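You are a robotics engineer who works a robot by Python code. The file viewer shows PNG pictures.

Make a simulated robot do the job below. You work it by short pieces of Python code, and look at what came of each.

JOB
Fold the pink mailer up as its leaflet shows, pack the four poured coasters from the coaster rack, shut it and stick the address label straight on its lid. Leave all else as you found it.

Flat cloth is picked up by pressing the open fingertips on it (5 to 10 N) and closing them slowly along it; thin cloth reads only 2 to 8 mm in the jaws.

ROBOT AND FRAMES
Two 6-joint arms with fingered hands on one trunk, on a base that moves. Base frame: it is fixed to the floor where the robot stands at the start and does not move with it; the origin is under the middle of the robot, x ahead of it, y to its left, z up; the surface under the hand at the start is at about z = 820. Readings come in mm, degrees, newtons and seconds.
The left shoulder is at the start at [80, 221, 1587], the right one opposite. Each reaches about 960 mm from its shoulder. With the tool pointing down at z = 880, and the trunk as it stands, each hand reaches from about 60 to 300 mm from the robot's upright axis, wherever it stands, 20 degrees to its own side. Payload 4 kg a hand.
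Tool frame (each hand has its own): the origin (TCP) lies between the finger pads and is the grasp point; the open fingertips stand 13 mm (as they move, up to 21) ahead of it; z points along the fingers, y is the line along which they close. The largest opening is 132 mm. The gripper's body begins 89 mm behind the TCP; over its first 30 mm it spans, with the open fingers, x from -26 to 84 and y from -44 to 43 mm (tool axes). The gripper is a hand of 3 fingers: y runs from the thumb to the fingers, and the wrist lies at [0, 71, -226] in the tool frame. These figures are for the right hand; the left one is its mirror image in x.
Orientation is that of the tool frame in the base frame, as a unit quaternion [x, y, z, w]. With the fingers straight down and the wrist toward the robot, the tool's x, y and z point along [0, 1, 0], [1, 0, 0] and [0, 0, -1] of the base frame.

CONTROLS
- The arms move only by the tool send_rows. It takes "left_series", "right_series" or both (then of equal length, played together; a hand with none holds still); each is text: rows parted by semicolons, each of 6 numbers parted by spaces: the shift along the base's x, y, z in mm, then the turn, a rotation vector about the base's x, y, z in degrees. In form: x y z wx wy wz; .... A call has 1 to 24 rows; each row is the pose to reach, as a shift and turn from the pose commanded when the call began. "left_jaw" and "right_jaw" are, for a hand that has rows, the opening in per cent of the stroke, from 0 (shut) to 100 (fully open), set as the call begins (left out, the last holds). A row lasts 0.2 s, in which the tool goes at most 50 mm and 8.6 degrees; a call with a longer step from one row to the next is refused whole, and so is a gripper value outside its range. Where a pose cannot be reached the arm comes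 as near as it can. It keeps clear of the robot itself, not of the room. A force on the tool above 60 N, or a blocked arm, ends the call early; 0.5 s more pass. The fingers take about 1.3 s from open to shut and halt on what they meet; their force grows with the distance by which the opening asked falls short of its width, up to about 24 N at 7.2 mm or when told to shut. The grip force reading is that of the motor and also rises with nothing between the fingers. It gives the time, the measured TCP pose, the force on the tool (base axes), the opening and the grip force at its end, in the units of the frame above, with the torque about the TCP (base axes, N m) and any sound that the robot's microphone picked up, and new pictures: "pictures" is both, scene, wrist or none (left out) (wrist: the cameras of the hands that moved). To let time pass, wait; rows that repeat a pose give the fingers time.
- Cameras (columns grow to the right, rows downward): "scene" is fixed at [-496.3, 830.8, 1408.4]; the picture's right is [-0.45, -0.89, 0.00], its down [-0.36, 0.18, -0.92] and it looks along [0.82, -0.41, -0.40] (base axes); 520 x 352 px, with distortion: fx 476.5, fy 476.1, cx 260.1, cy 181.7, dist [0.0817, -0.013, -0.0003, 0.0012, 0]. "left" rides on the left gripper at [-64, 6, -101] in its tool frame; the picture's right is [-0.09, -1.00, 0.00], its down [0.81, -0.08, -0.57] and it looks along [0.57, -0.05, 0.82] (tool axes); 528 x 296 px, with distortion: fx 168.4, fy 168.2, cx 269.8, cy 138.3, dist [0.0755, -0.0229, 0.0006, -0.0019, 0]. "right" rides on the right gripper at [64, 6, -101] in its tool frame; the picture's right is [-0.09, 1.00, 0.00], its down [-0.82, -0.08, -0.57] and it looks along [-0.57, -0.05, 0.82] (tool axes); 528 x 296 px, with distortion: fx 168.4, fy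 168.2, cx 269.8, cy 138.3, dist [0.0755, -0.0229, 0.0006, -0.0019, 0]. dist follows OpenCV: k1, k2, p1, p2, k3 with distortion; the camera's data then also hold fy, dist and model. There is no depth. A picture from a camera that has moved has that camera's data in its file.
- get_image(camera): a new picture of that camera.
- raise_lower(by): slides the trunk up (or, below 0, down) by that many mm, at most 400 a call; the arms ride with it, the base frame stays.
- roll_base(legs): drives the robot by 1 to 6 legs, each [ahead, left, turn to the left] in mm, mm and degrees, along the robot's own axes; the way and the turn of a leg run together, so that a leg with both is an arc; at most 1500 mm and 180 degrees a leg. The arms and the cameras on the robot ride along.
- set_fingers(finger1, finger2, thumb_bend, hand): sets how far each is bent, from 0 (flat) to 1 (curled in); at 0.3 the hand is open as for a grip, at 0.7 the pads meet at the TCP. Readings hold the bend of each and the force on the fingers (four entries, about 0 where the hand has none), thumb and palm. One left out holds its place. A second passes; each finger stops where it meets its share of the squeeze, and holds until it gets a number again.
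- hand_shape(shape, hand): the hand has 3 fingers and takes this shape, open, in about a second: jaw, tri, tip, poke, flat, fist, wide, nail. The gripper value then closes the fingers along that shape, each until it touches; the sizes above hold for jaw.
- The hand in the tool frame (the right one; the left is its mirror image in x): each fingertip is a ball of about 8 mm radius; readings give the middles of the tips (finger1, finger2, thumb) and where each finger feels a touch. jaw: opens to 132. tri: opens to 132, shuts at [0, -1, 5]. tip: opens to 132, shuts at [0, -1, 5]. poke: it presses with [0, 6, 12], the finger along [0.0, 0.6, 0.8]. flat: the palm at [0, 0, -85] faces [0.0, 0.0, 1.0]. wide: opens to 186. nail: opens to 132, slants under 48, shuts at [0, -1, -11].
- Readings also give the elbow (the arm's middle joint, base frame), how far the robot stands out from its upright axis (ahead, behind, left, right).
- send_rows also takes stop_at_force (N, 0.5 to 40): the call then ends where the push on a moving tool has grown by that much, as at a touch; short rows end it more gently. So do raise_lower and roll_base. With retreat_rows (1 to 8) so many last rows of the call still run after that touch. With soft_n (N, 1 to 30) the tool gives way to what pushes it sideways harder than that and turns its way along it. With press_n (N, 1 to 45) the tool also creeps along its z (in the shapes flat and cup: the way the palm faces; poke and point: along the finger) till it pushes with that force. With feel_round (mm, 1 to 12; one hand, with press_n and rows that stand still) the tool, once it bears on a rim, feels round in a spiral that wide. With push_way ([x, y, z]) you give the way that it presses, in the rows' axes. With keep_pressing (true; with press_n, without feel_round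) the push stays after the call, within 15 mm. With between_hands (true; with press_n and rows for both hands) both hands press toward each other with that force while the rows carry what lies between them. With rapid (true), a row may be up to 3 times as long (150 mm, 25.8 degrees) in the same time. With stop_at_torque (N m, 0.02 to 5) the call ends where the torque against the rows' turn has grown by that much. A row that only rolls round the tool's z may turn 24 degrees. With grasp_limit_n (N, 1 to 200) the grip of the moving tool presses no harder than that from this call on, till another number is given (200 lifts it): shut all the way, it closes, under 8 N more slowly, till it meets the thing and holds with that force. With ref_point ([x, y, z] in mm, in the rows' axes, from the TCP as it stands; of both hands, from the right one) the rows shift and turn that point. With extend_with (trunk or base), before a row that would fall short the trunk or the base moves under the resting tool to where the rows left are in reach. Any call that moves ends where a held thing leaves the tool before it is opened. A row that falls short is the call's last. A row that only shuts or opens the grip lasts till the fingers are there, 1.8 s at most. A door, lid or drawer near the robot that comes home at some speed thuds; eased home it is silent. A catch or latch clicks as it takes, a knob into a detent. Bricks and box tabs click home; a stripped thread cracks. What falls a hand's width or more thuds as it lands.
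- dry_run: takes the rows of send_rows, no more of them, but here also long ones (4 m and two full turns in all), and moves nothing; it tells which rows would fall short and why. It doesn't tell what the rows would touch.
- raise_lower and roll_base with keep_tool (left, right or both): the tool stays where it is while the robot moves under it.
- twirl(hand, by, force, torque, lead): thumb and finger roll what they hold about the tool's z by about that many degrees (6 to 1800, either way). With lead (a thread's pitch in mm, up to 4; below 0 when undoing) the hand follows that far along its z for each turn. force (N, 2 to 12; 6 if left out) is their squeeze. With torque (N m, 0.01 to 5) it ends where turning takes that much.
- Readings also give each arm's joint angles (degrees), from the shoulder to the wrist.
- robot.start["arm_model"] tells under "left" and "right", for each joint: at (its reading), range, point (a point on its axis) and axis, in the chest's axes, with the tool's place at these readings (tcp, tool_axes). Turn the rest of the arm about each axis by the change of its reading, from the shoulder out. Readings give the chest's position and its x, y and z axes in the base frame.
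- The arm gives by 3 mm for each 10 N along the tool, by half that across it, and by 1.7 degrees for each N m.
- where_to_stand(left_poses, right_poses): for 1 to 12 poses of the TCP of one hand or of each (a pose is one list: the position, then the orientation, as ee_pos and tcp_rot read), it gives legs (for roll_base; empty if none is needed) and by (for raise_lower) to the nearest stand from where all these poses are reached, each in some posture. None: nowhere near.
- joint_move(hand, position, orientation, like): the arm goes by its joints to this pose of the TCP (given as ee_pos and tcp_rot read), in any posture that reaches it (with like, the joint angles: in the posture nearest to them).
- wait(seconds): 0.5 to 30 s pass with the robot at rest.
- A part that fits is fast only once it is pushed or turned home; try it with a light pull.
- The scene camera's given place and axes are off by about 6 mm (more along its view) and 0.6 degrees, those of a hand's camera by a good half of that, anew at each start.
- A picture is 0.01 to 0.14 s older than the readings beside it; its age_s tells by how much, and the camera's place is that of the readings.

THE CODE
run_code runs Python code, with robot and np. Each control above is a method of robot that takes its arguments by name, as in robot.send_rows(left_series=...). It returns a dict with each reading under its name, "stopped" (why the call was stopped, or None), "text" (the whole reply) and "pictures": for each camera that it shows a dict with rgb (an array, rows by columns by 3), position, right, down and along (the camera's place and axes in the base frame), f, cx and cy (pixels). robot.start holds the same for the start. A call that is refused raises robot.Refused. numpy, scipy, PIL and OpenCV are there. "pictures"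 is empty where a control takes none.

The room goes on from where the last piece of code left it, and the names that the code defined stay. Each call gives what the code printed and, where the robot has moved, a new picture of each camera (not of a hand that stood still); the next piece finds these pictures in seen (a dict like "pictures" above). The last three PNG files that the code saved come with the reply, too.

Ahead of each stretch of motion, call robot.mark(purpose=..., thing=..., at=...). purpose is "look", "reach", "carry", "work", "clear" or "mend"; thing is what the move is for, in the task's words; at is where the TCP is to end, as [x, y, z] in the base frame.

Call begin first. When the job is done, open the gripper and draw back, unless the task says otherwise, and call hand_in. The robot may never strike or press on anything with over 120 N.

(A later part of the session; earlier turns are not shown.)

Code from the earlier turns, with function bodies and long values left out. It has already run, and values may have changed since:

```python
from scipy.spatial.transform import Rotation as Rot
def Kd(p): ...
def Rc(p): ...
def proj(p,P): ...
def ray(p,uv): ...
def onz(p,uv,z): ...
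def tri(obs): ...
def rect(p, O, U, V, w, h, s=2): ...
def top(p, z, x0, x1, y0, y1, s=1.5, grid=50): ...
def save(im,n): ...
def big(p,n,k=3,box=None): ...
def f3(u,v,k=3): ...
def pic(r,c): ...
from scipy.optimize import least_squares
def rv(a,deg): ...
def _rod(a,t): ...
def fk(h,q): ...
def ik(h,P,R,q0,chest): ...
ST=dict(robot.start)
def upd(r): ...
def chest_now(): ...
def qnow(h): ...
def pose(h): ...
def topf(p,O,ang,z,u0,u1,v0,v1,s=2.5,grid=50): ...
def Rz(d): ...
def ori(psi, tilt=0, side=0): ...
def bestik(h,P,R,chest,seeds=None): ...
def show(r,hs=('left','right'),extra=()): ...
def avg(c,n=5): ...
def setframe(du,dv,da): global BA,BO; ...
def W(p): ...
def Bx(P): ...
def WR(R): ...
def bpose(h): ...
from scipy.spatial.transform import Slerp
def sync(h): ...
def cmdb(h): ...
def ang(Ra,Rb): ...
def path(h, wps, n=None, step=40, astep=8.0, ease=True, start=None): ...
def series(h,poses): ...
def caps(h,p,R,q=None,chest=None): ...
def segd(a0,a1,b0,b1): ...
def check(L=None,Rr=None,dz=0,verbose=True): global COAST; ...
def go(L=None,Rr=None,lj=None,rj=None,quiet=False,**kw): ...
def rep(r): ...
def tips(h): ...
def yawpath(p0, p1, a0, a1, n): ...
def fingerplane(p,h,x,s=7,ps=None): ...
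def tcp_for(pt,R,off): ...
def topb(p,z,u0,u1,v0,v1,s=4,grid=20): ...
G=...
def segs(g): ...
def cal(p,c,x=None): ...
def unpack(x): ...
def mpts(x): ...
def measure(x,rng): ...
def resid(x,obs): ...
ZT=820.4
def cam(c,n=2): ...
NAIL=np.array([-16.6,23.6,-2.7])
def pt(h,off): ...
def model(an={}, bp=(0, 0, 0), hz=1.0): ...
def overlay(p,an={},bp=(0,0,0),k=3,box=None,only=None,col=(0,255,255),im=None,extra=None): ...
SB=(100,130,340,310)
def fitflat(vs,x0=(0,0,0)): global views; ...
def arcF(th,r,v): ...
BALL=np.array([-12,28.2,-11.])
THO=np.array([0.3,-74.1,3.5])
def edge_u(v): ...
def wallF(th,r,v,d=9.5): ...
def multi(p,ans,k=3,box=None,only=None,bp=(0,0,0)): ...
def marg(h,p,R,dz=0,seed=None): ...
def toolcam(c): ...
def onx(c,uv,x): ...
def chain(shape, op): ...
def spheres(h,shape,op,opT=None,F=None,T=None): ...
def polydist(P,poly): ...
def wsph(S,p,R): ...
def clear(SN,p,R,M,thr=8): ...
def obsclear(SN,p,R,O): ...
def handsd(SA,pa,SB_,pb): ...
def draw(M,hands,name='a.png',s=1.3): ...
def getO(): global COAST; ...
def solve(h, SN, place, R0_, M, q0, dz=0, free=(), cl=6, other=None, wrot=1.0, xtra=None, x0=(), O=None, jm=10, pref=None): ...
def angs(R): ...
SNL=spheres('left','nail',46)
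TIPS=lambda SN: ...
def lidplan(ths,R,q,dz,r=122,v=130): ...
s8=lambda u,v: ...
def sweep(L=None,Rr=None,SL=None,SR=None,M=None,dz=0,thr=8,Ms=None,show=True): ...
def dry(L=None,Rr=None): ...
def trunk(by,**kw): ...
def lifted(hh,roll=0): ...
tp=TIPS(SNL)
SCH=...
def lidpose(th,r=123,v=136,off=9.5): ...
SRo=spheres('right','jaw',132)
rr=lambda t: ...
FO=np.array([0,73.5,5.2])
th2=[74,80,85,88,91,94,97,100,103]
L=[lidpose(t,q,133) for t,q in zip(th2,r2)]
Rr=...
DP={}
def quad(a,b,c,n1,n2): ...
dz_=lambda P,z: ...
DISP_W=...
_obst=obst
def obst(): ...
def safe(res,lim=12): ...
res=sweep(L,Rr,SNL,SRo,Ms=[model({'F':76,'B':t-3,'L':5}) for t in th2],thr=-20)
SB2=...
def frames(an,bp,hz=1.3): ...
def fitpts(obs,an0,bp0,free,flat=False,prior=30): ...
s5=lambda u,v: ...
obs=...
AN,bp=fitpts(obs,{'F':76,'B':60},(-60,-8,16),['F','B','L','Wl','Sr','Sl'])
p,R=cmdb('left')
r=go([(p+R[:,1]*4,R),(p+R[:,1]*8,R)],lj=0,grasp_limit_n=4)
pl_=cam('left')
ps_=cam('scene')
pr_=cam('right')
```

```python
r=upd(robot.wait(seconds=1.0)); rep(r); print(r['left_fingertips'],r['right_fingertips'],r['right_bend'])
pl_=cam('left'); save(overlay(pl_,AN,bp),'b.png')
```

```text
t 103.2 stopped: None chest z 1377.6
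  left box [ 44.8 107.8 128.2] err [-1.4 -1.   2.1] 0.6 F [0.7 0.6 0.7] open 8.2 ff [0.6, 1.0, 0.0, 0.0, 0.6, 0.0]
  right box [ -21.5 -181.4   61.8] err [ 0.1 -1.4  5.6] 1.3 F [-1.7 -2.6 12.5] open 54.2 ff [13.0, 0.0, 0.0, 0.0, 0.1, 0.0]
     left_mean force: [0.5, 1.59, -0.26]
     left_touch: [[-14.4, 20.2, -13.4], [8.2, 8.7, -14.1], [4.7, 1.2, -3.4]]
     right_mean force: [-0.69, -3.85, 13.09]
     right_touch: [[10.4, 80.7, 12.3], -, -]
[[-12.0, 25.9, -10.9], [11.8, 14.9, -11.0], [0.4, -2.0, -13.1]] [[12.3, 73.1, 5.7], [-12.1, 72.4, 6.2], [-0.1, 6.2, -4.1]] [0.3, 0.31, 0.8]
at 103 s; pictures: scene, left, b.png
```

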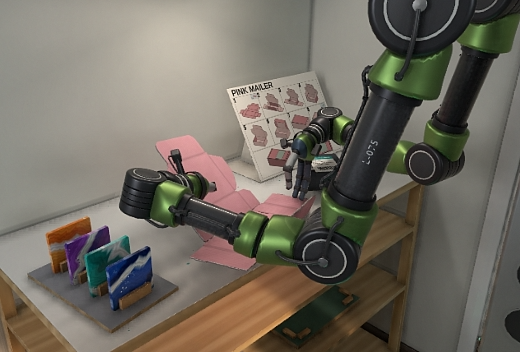

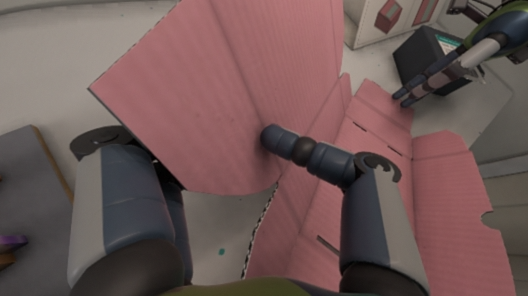

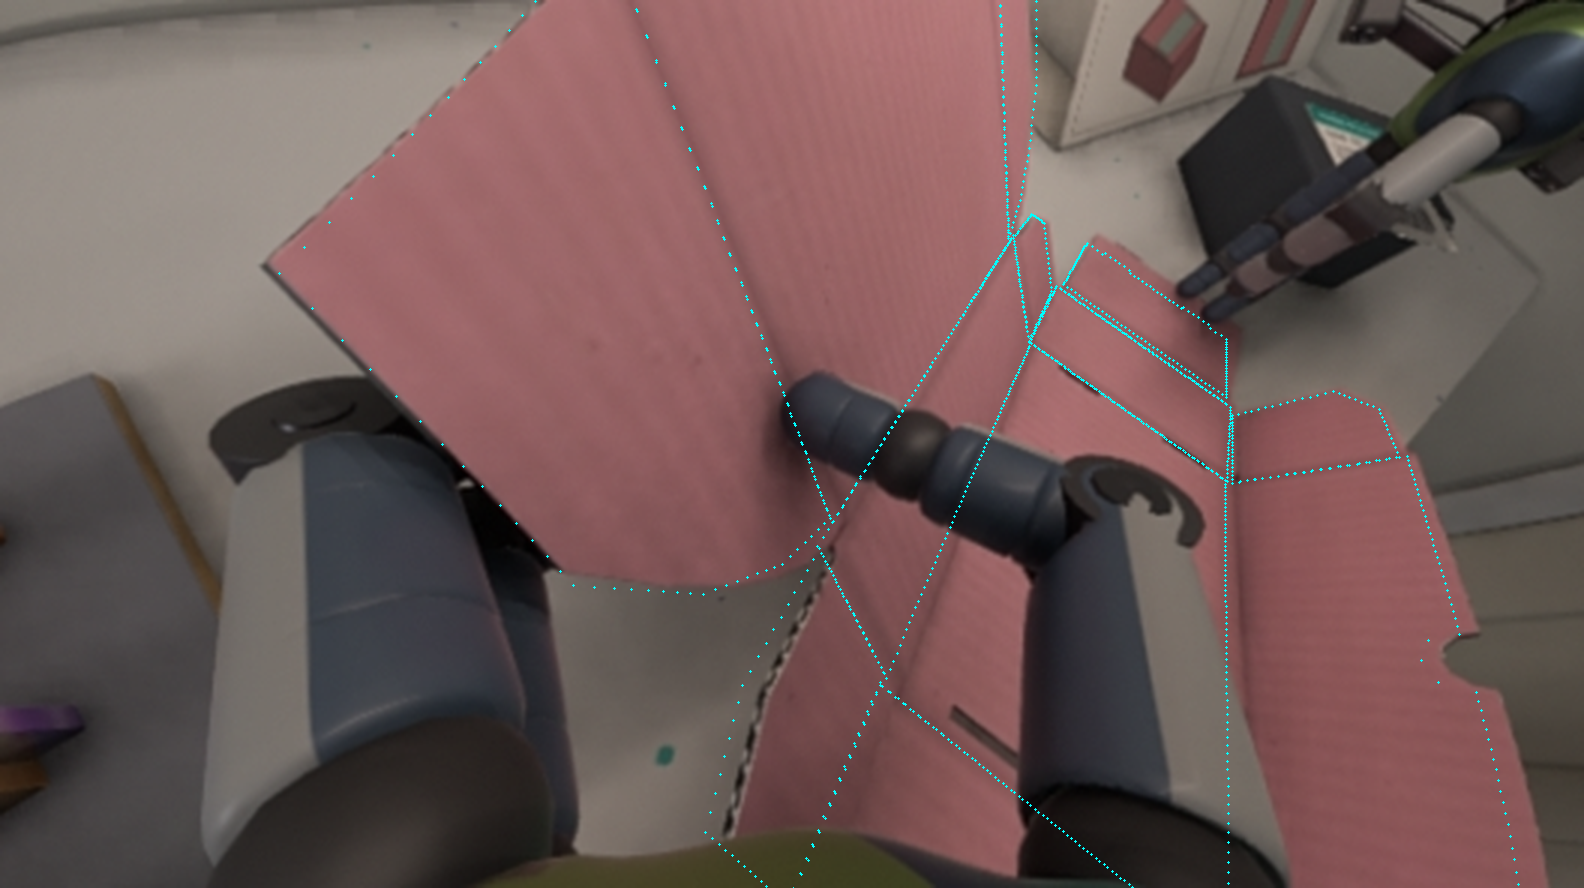

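```python
PT=np.array([0,9,-11.]); q0=pt('left',PT)
T=frames(AN,bp); loc=np.linalg.inv(T['L'])@np.r_[q0,1]; print('on lid',np.round(loc[:3],1))
piv=tips('right')[0]; pv=(np.linalg.inv(T['Ir'])@np.r_[piv,1])[:2]; print(np.round(piv,1),np.round(pv,1))
def state(yaw,roll,B):
    R=Rz(yaw)@rv([1,0,0],roll); c=np.r_[piv[:2],0]-R@np.r_[pv,0]; c[2]+= (11*np.sin(np.radians(roll)))
    return {'F':74,'B':B,'L':3},(c[0],c[1],yaw,c[2],roll,0)
sts=[state(*s) for s in[(15.5,8,43),(13,8,43),(10,7.5,43),(7,7,43),(4.5,6,42),(2.5,4,41),(1.5,2,40),(1,0,38),(1,0,36)]]
R0l=cmdb('left')[1]; Re=ori(72,-42,-28); sl=Slerp([0,1],Rot.from_matrix([R0l,Re]))
L=[]
for i,(a_,b_) in enumerate(sts):
    R=sl(min(1,(i+1)/8)).as_matrix(); L.append((tcp_for((frames(a_,b_)['L']@loc)[:3],R,PT),R))
print([np.round(p).tolist() for p,R in L], np.round(sts[-1][1],1))
pr,Rr_=cmdb('right'); Rr=[(pr+[0,0,3],Rr_),(pr+[0,0,4],Rr_)]
SRc=spheres('right','jaw',132,0)
res=sweep(L,Rr,spheres('left','nail',6),SRc,Ms=[model(*s) for s in sts],thr=-20); ok=dry(L,Rr)
if safe(res) and ok:
    r=go(L,Rr,grasp_limit_n=6)
    pl_=cam('left'); ps_=cam('scene'); pr_=cam('right'); AN,bp=sts[-1]
    save(overlay(pr_,AN,bp),'a.png');save(overlay(pl_,AN,bp),'b.png'); save(overlay(ps_,AN,bp,k=5,box=SB2),'c.png')
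```

```text
on lid [183.9 104.9   4.4]
[  -9.1 -234.8   11.6] [  -8.  -236.8]
[[55.0, 108.0, 130.0], [70.0, 105.0, 130.0], [88.0, 101.0, 128.0], [106.0, 97.0, 125.0], [123.0, 94.0, 118.0], [136.0, 93.0, 105.0], [143.0, 94.0, 92.0], [149.0, 96.0, 77.0], [152.0, 96.0, 74.0]] [-5.2  2.   1.   0.   0.   0. ]
9 rows {'l J6': (5.4, 0), 'r J6': (10.1, 1), 'r f21-disp': (21.8, 0), 'l wrist-coast': (14.4, 8)}
  end q {'left': [11, 35, 44, 84, -100, 58], 'right': [18, 5, 91, 81, -105, 94]}
dry: ['every row is in reach']
t 105.3 stopped: None chest z 1377.4
  left box [153.   95.2  76. ] err [ 1.3 -0.4  2.5] 0.7 F [1.1 2.1 1.1] open 5.3 ff [0.0, 5.1, 0.1, 0.1, 4.8, 0.0]
  right box [ -19.5 -181.3   62.4] err [ 2.1 -1.4  2.2] 0.7 F [ 0.2 -2.3  6.7] open 55.0 ff [6.5, 0.1, 0.0, 0.0, 0.0, 0.0]
     left_touch: [-, [11.8, 11.7, -13.4], [5.1, 2.1, -3.6]]
     right_touch: [[10.3, 80.9, 11.2], -, -]
     left joints allow a turn about the tool's z of: [40.0, -100.0]
     right joints allow a turn about the tool's z of: [80.0, -10.0]
at 105 s; pictures: scene, left, a.png, b.png, c.png
```

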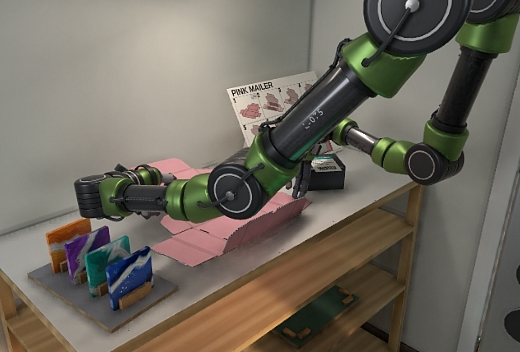

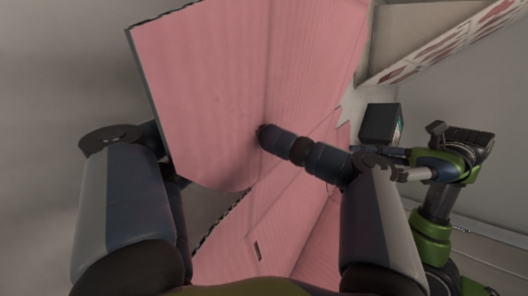

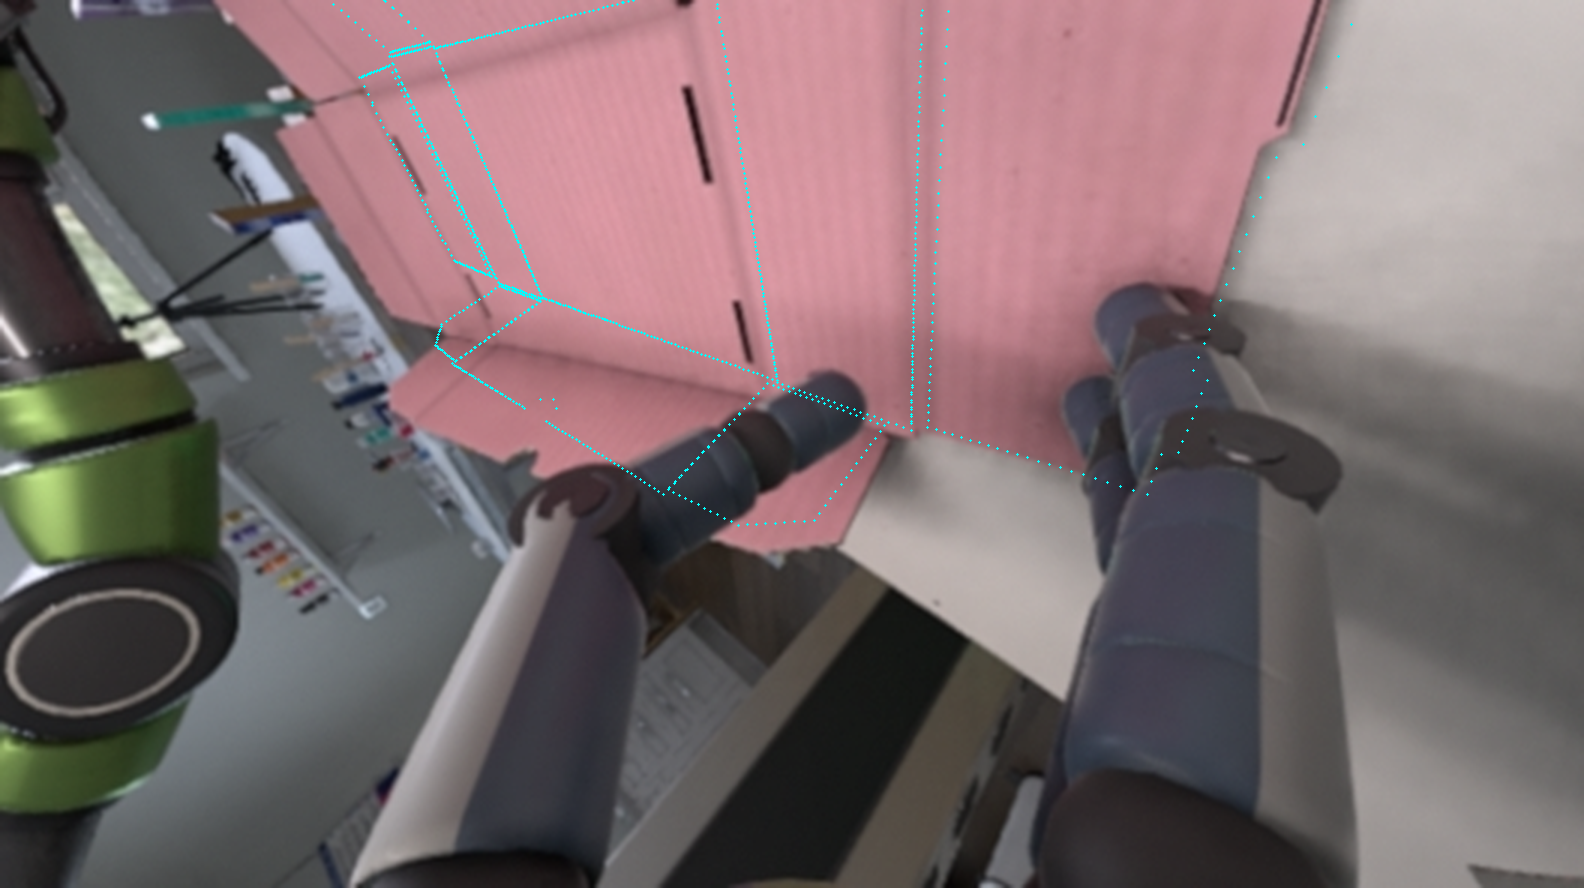

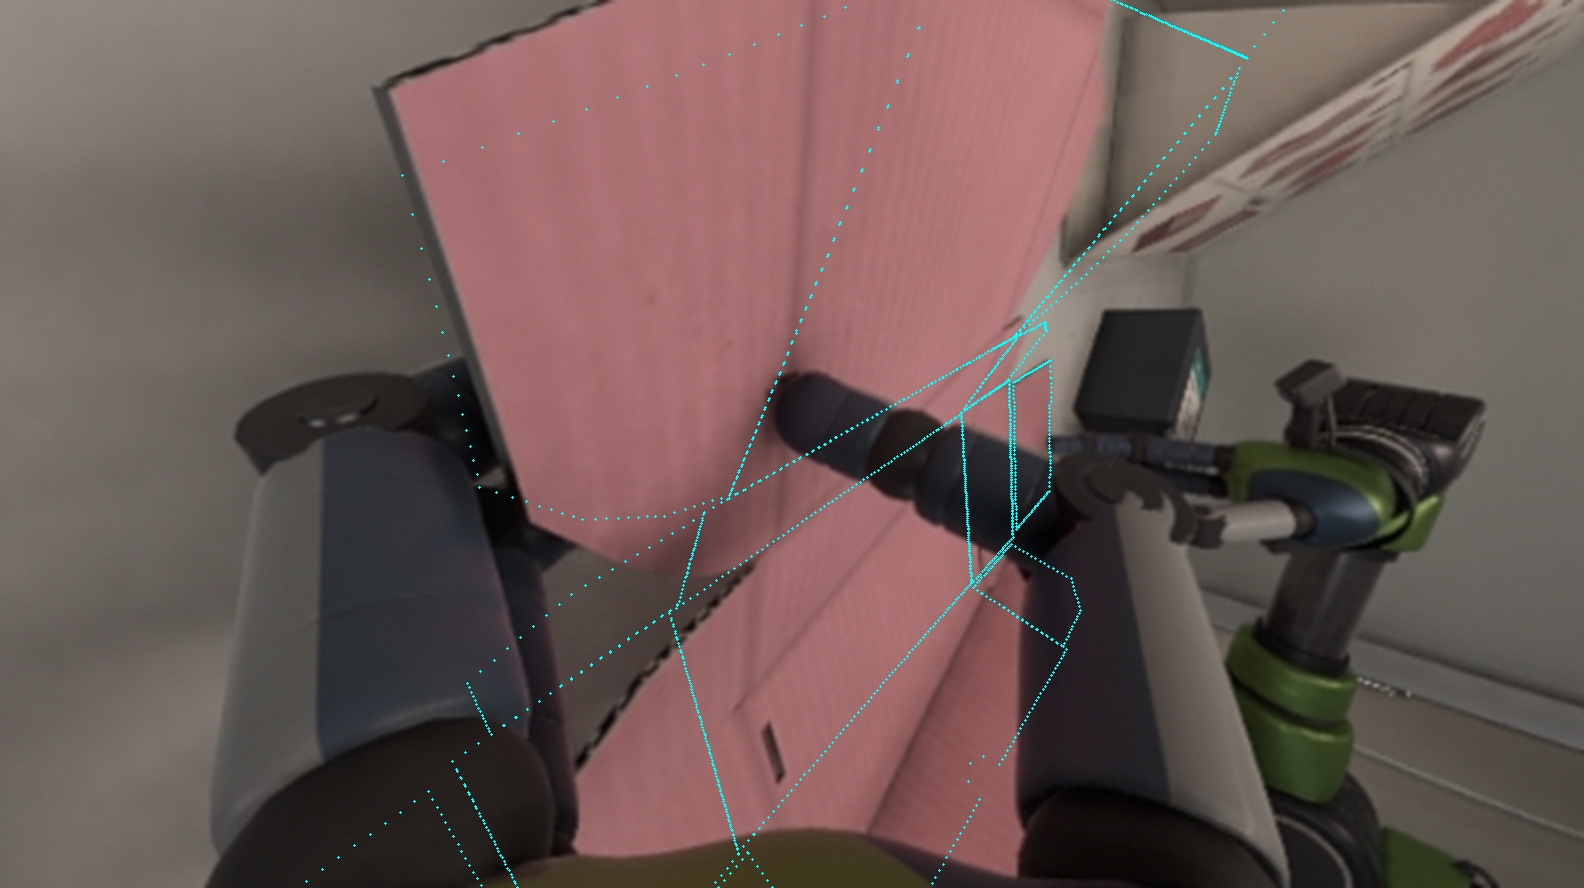

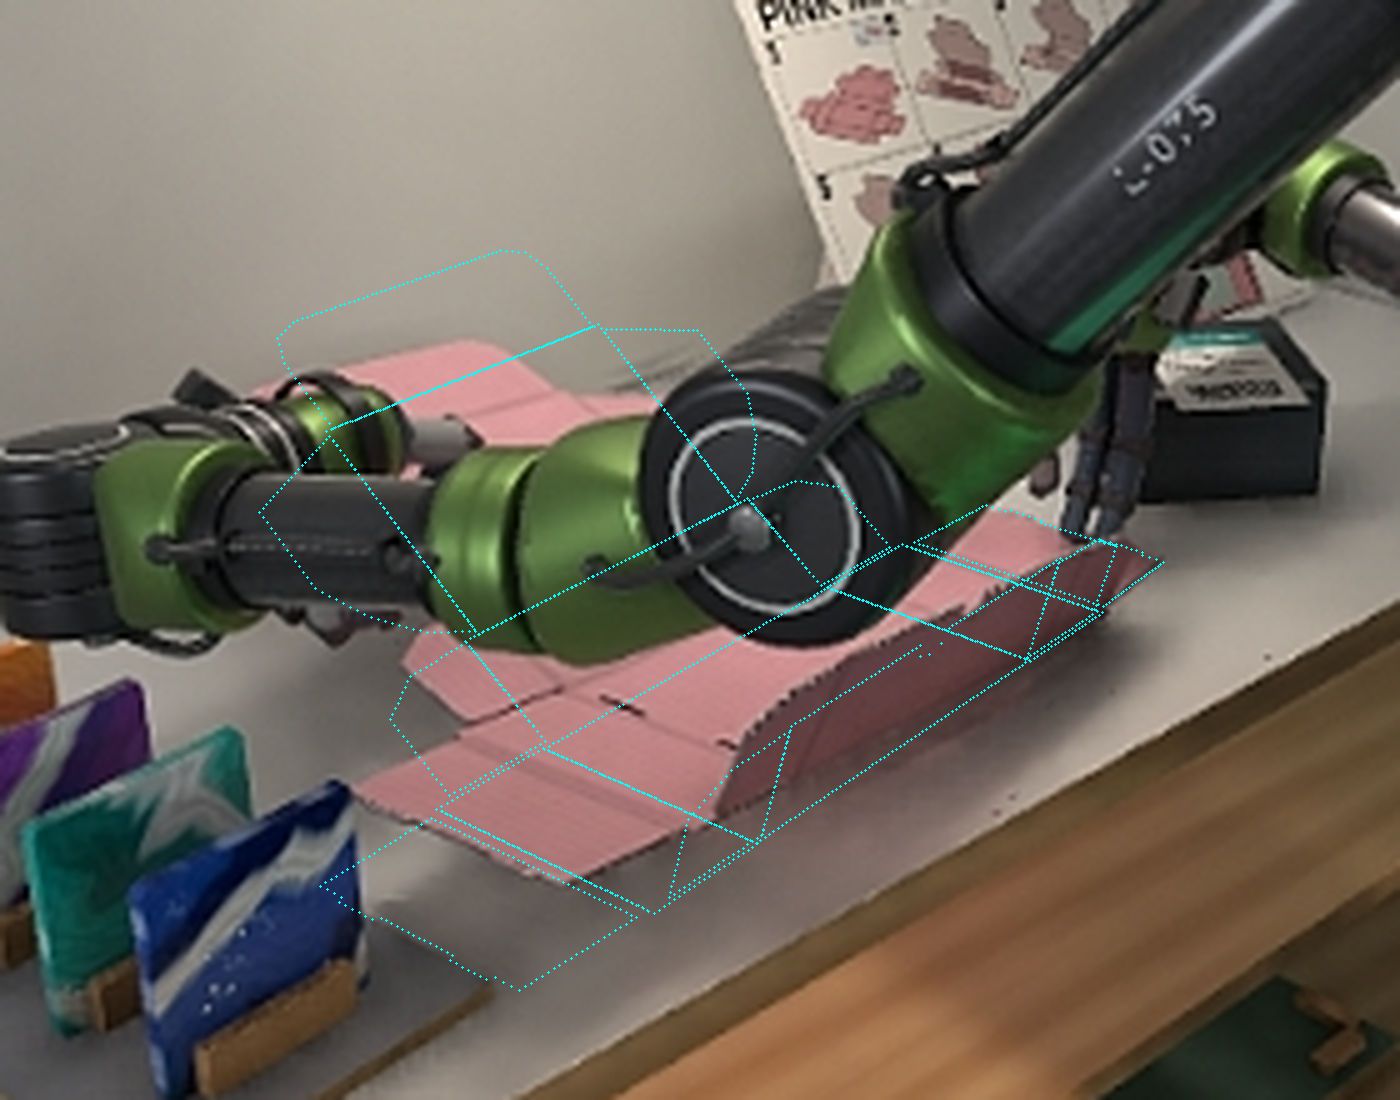

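```python
import inspect
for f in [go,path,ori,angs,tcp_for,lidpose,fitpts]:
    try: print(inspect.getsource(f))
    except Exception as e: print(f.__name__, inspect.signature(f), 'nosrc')
pl_=cam('left',4); pr_=cam('right',4); ps_=cam('scene',4)
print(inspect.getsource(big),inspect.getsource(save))
print(SB,SB2,THO,FO,BALL,NAIL,tp)
```

```text
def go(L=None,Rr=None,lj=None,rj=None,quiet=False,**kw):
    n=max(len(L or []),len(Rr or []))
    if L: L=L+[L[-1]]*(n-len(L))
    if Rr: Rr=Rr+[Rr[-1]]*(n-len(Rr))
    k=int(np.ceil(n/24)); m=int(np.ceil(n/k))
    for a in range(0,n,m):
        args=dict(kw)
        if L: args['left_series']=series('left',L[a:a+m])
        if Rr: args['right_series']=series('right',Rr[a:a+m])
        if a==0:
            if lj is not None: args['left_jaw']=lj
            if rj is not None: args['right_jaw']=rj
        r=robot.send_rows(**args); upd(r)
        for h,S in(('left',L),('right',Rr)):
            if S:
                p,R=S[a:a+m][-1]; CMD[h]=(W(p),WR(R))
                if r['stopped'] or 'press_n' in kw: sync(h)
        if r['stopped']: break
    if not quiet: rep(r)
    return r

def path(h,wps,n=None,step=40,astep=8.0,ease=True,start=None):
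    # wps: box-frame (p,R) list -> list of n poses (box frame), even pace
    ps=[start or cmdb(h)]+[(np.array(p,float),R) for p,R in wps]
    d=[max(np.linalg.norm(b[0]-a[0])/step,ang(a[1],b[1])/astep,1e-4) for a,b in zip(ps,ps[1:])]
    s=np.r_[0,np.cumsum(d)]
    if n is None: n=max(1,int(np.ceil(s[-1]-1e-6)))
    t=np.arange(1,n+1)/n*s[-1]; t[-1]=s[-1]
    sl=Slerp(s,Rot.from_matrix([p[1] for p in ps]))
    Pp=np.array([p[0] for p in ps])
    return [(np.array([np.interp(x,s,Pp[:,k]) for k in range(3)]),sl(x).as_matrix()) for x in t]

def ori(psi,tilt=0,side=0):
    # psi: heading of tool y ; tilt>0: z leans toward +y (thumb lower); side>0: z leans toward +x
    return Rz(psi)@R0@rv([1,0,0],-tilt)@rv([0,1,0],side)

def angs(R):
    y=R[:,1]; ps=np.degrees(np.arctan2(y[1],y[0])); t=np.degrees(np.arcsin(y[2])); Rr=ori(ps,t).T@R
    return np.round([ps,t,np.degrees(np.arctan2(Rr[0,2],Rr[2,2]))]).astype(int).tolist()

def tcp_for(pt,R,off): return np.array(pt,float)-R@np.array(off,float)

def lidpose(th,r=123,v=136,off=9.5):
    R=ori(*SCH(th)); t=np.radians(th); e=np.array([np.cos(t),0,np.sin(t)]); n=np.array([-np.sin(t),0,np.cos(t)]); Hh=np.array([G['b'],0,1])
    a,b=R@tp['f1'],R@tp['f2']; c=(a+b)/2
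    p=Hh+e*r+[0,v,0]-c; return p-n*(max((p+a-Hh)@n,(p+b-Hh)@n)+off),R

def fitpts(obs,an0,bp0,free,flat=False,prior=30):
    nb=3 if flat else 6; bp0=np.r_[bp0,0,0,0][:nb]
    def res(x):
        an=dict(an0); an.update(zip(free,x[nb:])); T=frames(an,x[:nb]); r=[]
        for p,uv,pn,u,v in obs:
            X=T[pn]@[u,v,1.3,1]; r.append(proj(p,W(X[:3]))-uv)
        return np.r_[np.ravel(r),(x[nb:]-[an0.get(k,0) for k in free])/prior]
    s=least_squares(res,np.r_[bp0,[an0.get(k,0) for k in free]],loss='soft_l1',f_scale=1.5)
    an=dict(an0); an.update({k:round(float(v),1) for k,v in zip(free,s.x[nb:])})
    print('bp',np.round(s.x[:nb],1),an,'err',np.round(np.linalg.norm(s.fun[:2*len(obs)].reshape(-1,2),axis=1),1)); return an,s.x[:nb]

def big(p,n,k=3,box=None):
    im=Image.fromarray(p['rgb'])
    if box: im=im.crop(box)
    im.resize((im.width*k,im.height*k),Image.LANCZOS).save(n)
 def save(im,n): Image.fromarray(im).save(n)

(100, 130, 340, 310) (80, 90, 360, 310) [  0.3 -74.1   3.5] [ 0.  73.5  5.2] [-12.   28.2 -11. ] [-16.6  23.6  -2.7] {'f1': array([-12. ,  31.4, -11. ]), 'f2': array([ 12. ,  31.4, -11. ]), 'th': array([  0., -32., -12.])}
at 105 s; pictures: none, as the robot has not moved
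```

```python
big(ps_,'a.png',5,SB2); big(pl_,'b.png',3); big(pr_,'c.png',3)
rep(ST)
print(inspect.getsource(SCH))
```

```text
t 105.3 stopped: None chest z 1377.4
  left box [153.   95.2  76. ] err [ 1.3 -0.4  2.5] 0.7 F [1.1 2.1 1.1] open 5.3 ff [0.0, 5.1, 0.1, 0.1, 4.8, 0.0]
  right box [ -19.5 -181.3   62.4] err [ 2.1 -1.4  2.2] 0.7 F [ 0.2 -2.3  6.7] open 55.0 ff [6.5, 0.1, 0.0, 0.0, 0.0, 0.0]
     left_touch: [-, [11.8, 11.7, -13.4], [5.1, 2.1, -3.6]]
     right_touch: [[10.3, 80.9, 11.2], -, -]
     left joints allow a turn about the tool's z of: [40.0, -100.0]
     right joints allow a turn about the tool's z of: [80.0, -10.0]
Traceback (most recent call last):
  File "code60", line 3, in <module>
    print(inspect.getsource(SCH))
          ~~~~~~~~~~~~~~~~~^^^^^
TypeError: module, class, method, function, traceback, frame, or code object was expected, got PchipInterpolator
at 105 s; pictures: a.png, b.png, c.png
```

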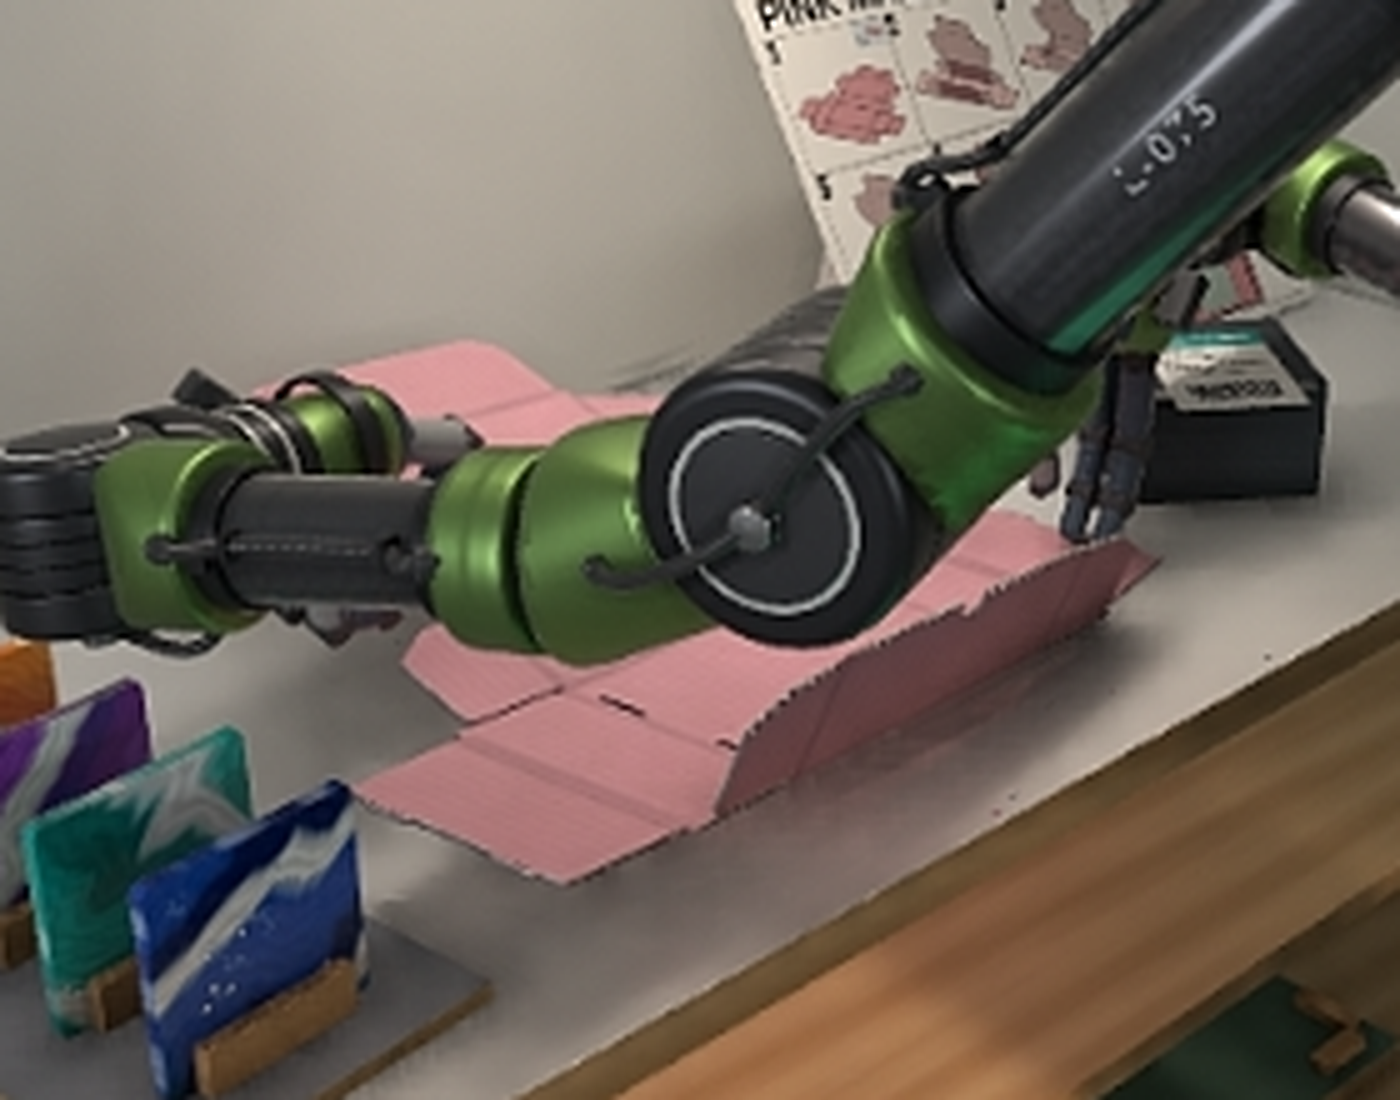

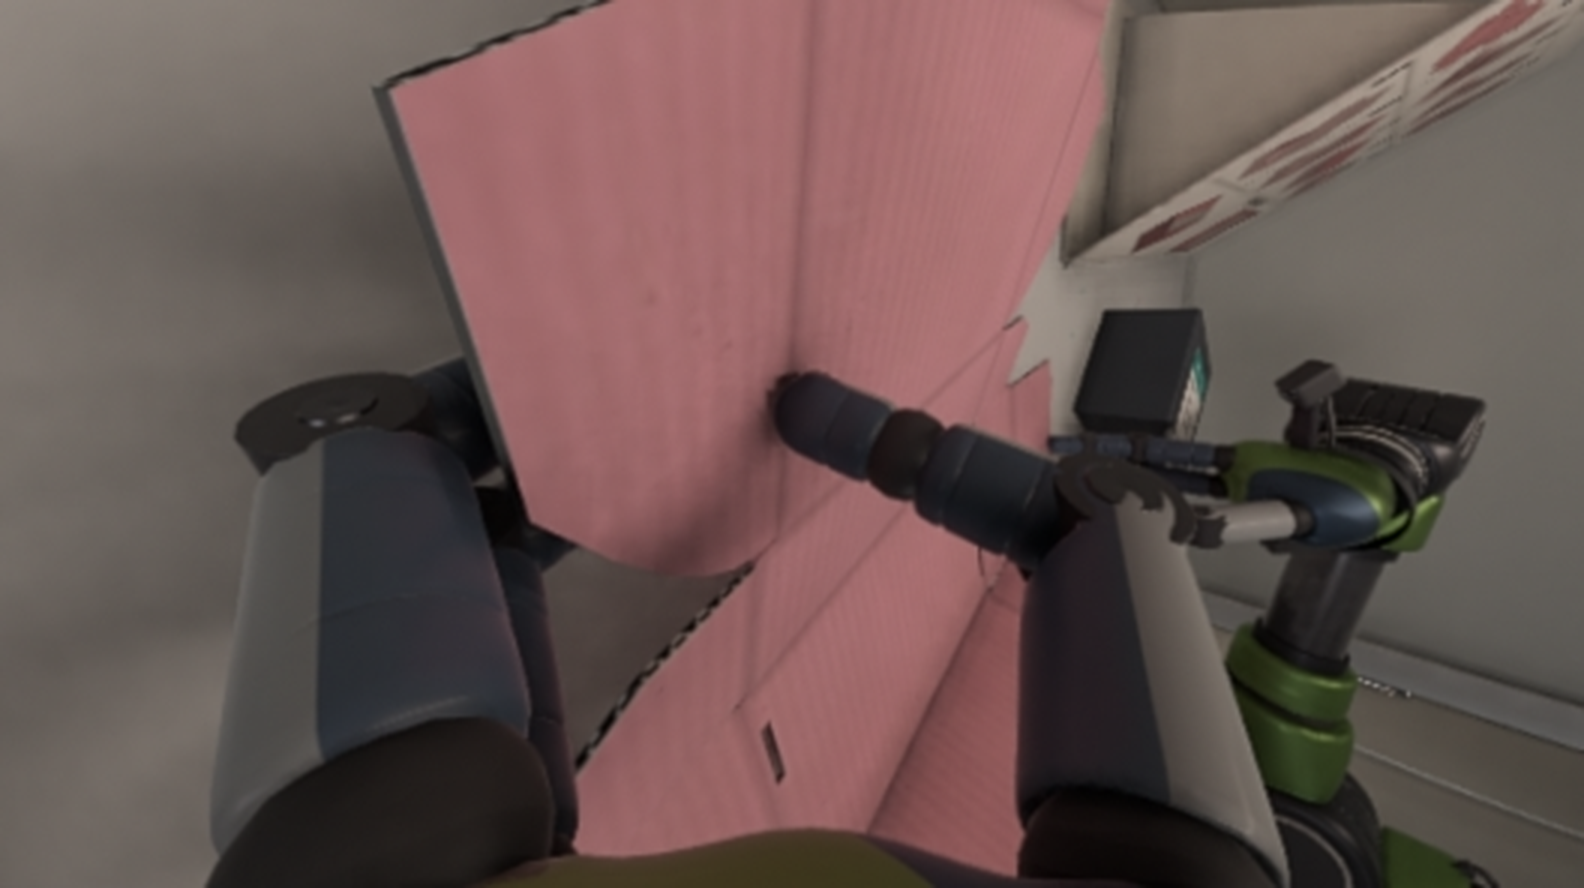

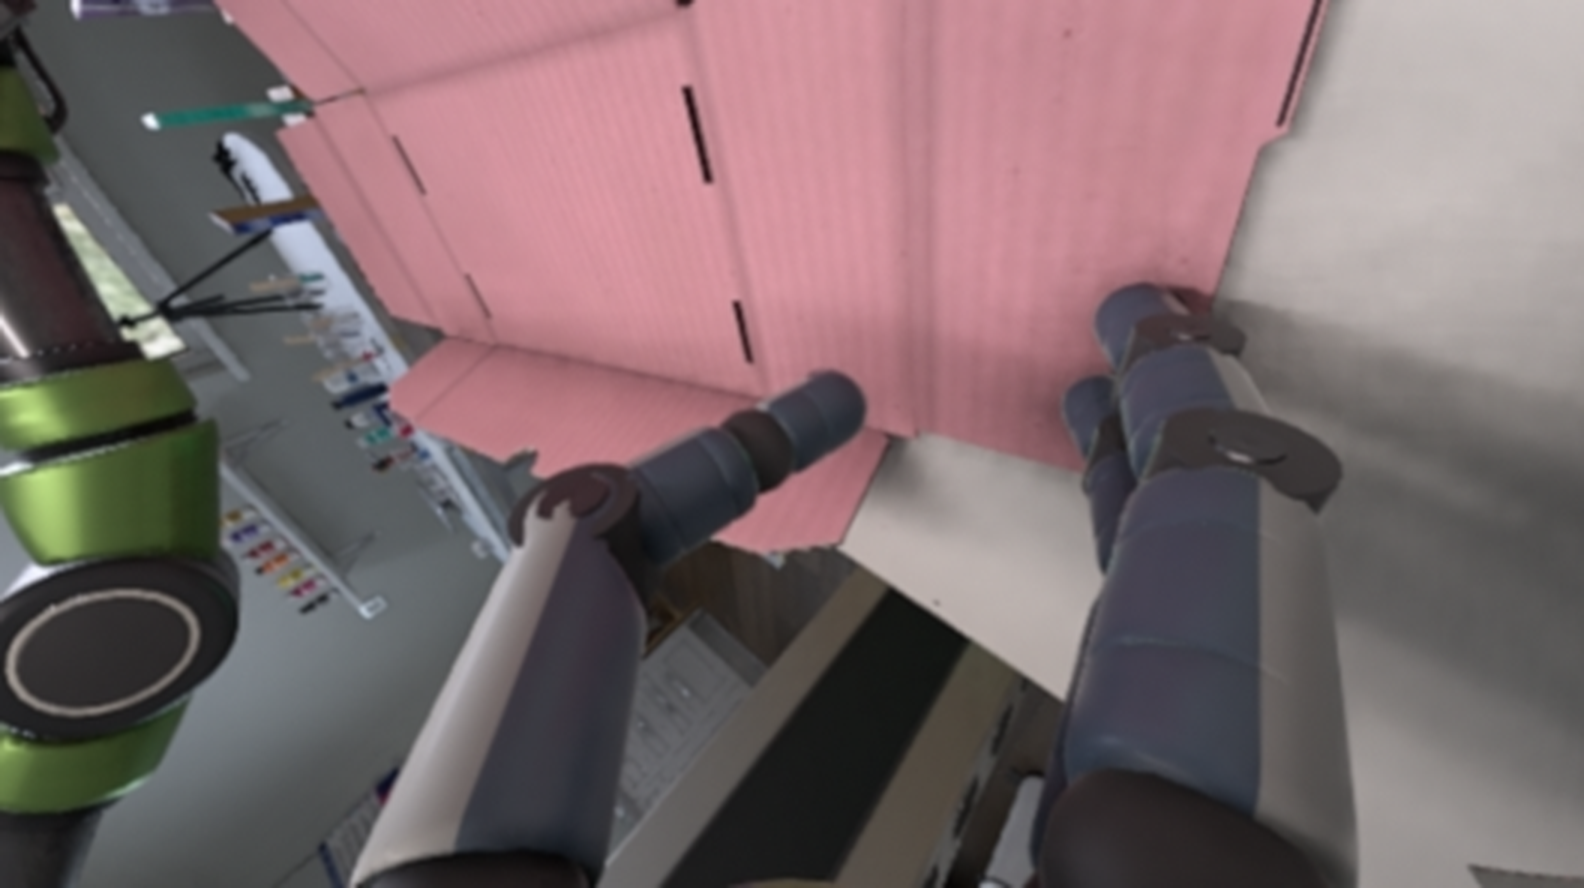

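```python
k3=lambda u,v: f3(u,v,3)
obs=[(pr_,k3(688,88),'base',47,-102),(pr_,k3(709,183),'base',22,-102),(pr_,k3(737,302),'base',-22,-102),(pr_,k3(748,361),'base',-47,-102),
(pr_,k3(395,137),'base',47,102),(pr_,k3(423,193),'base',22,102),(pr_,k3(468,275),'base',-22,102),(pr_,k3(490,318),'base',-47,102),
(pr_,k3(1260,148),'Ir',22,-249),(pr_,k3(918,435),'Sr',-67.5,-176.3),
(ps_,s5(563,884),'Il',-61,249.2),(ps_,s5(603,698),'base',47,102),(ps_,s5(643,715),'base',22,102),
(pl_,k3(392,90),'Wl',237,156.3),(pl_,k3(527,520),'Wl',190,156.3),(pl_,k3(768,725),'base',47,102),(pl_,k3(780,780),'base',22,102),
(ps_,s5(1162,556),'EFr',-115.6,-166.7)]
an,bp=fitpts(obs[:-1],dict(F=75,B=22,L=0,Wl=0),[-20,0,4,12,6,0],['B','Wl'])
save(overlay(ps_,an,bp,k=5,box=SB2),'a.png'); save(overlay(pl_,an,bp),'b.png'); save(overlay(pr_,an,bp),'c.png')
```

```text
bp [-16.6   0.8   3.7  23.3   7.8  -0.5] {'F': 75, 'B': 22.1, 'L': 0, 'Wl': -2.5} err [2.8 0.4 1.1 1.  0.6 0.2 0.4 1.1 1.6 0.8 0.3 0.3 0.6 1.  2.2 2.  1. ]
at 105 s; pictures: a.png, b.png, c.png
```

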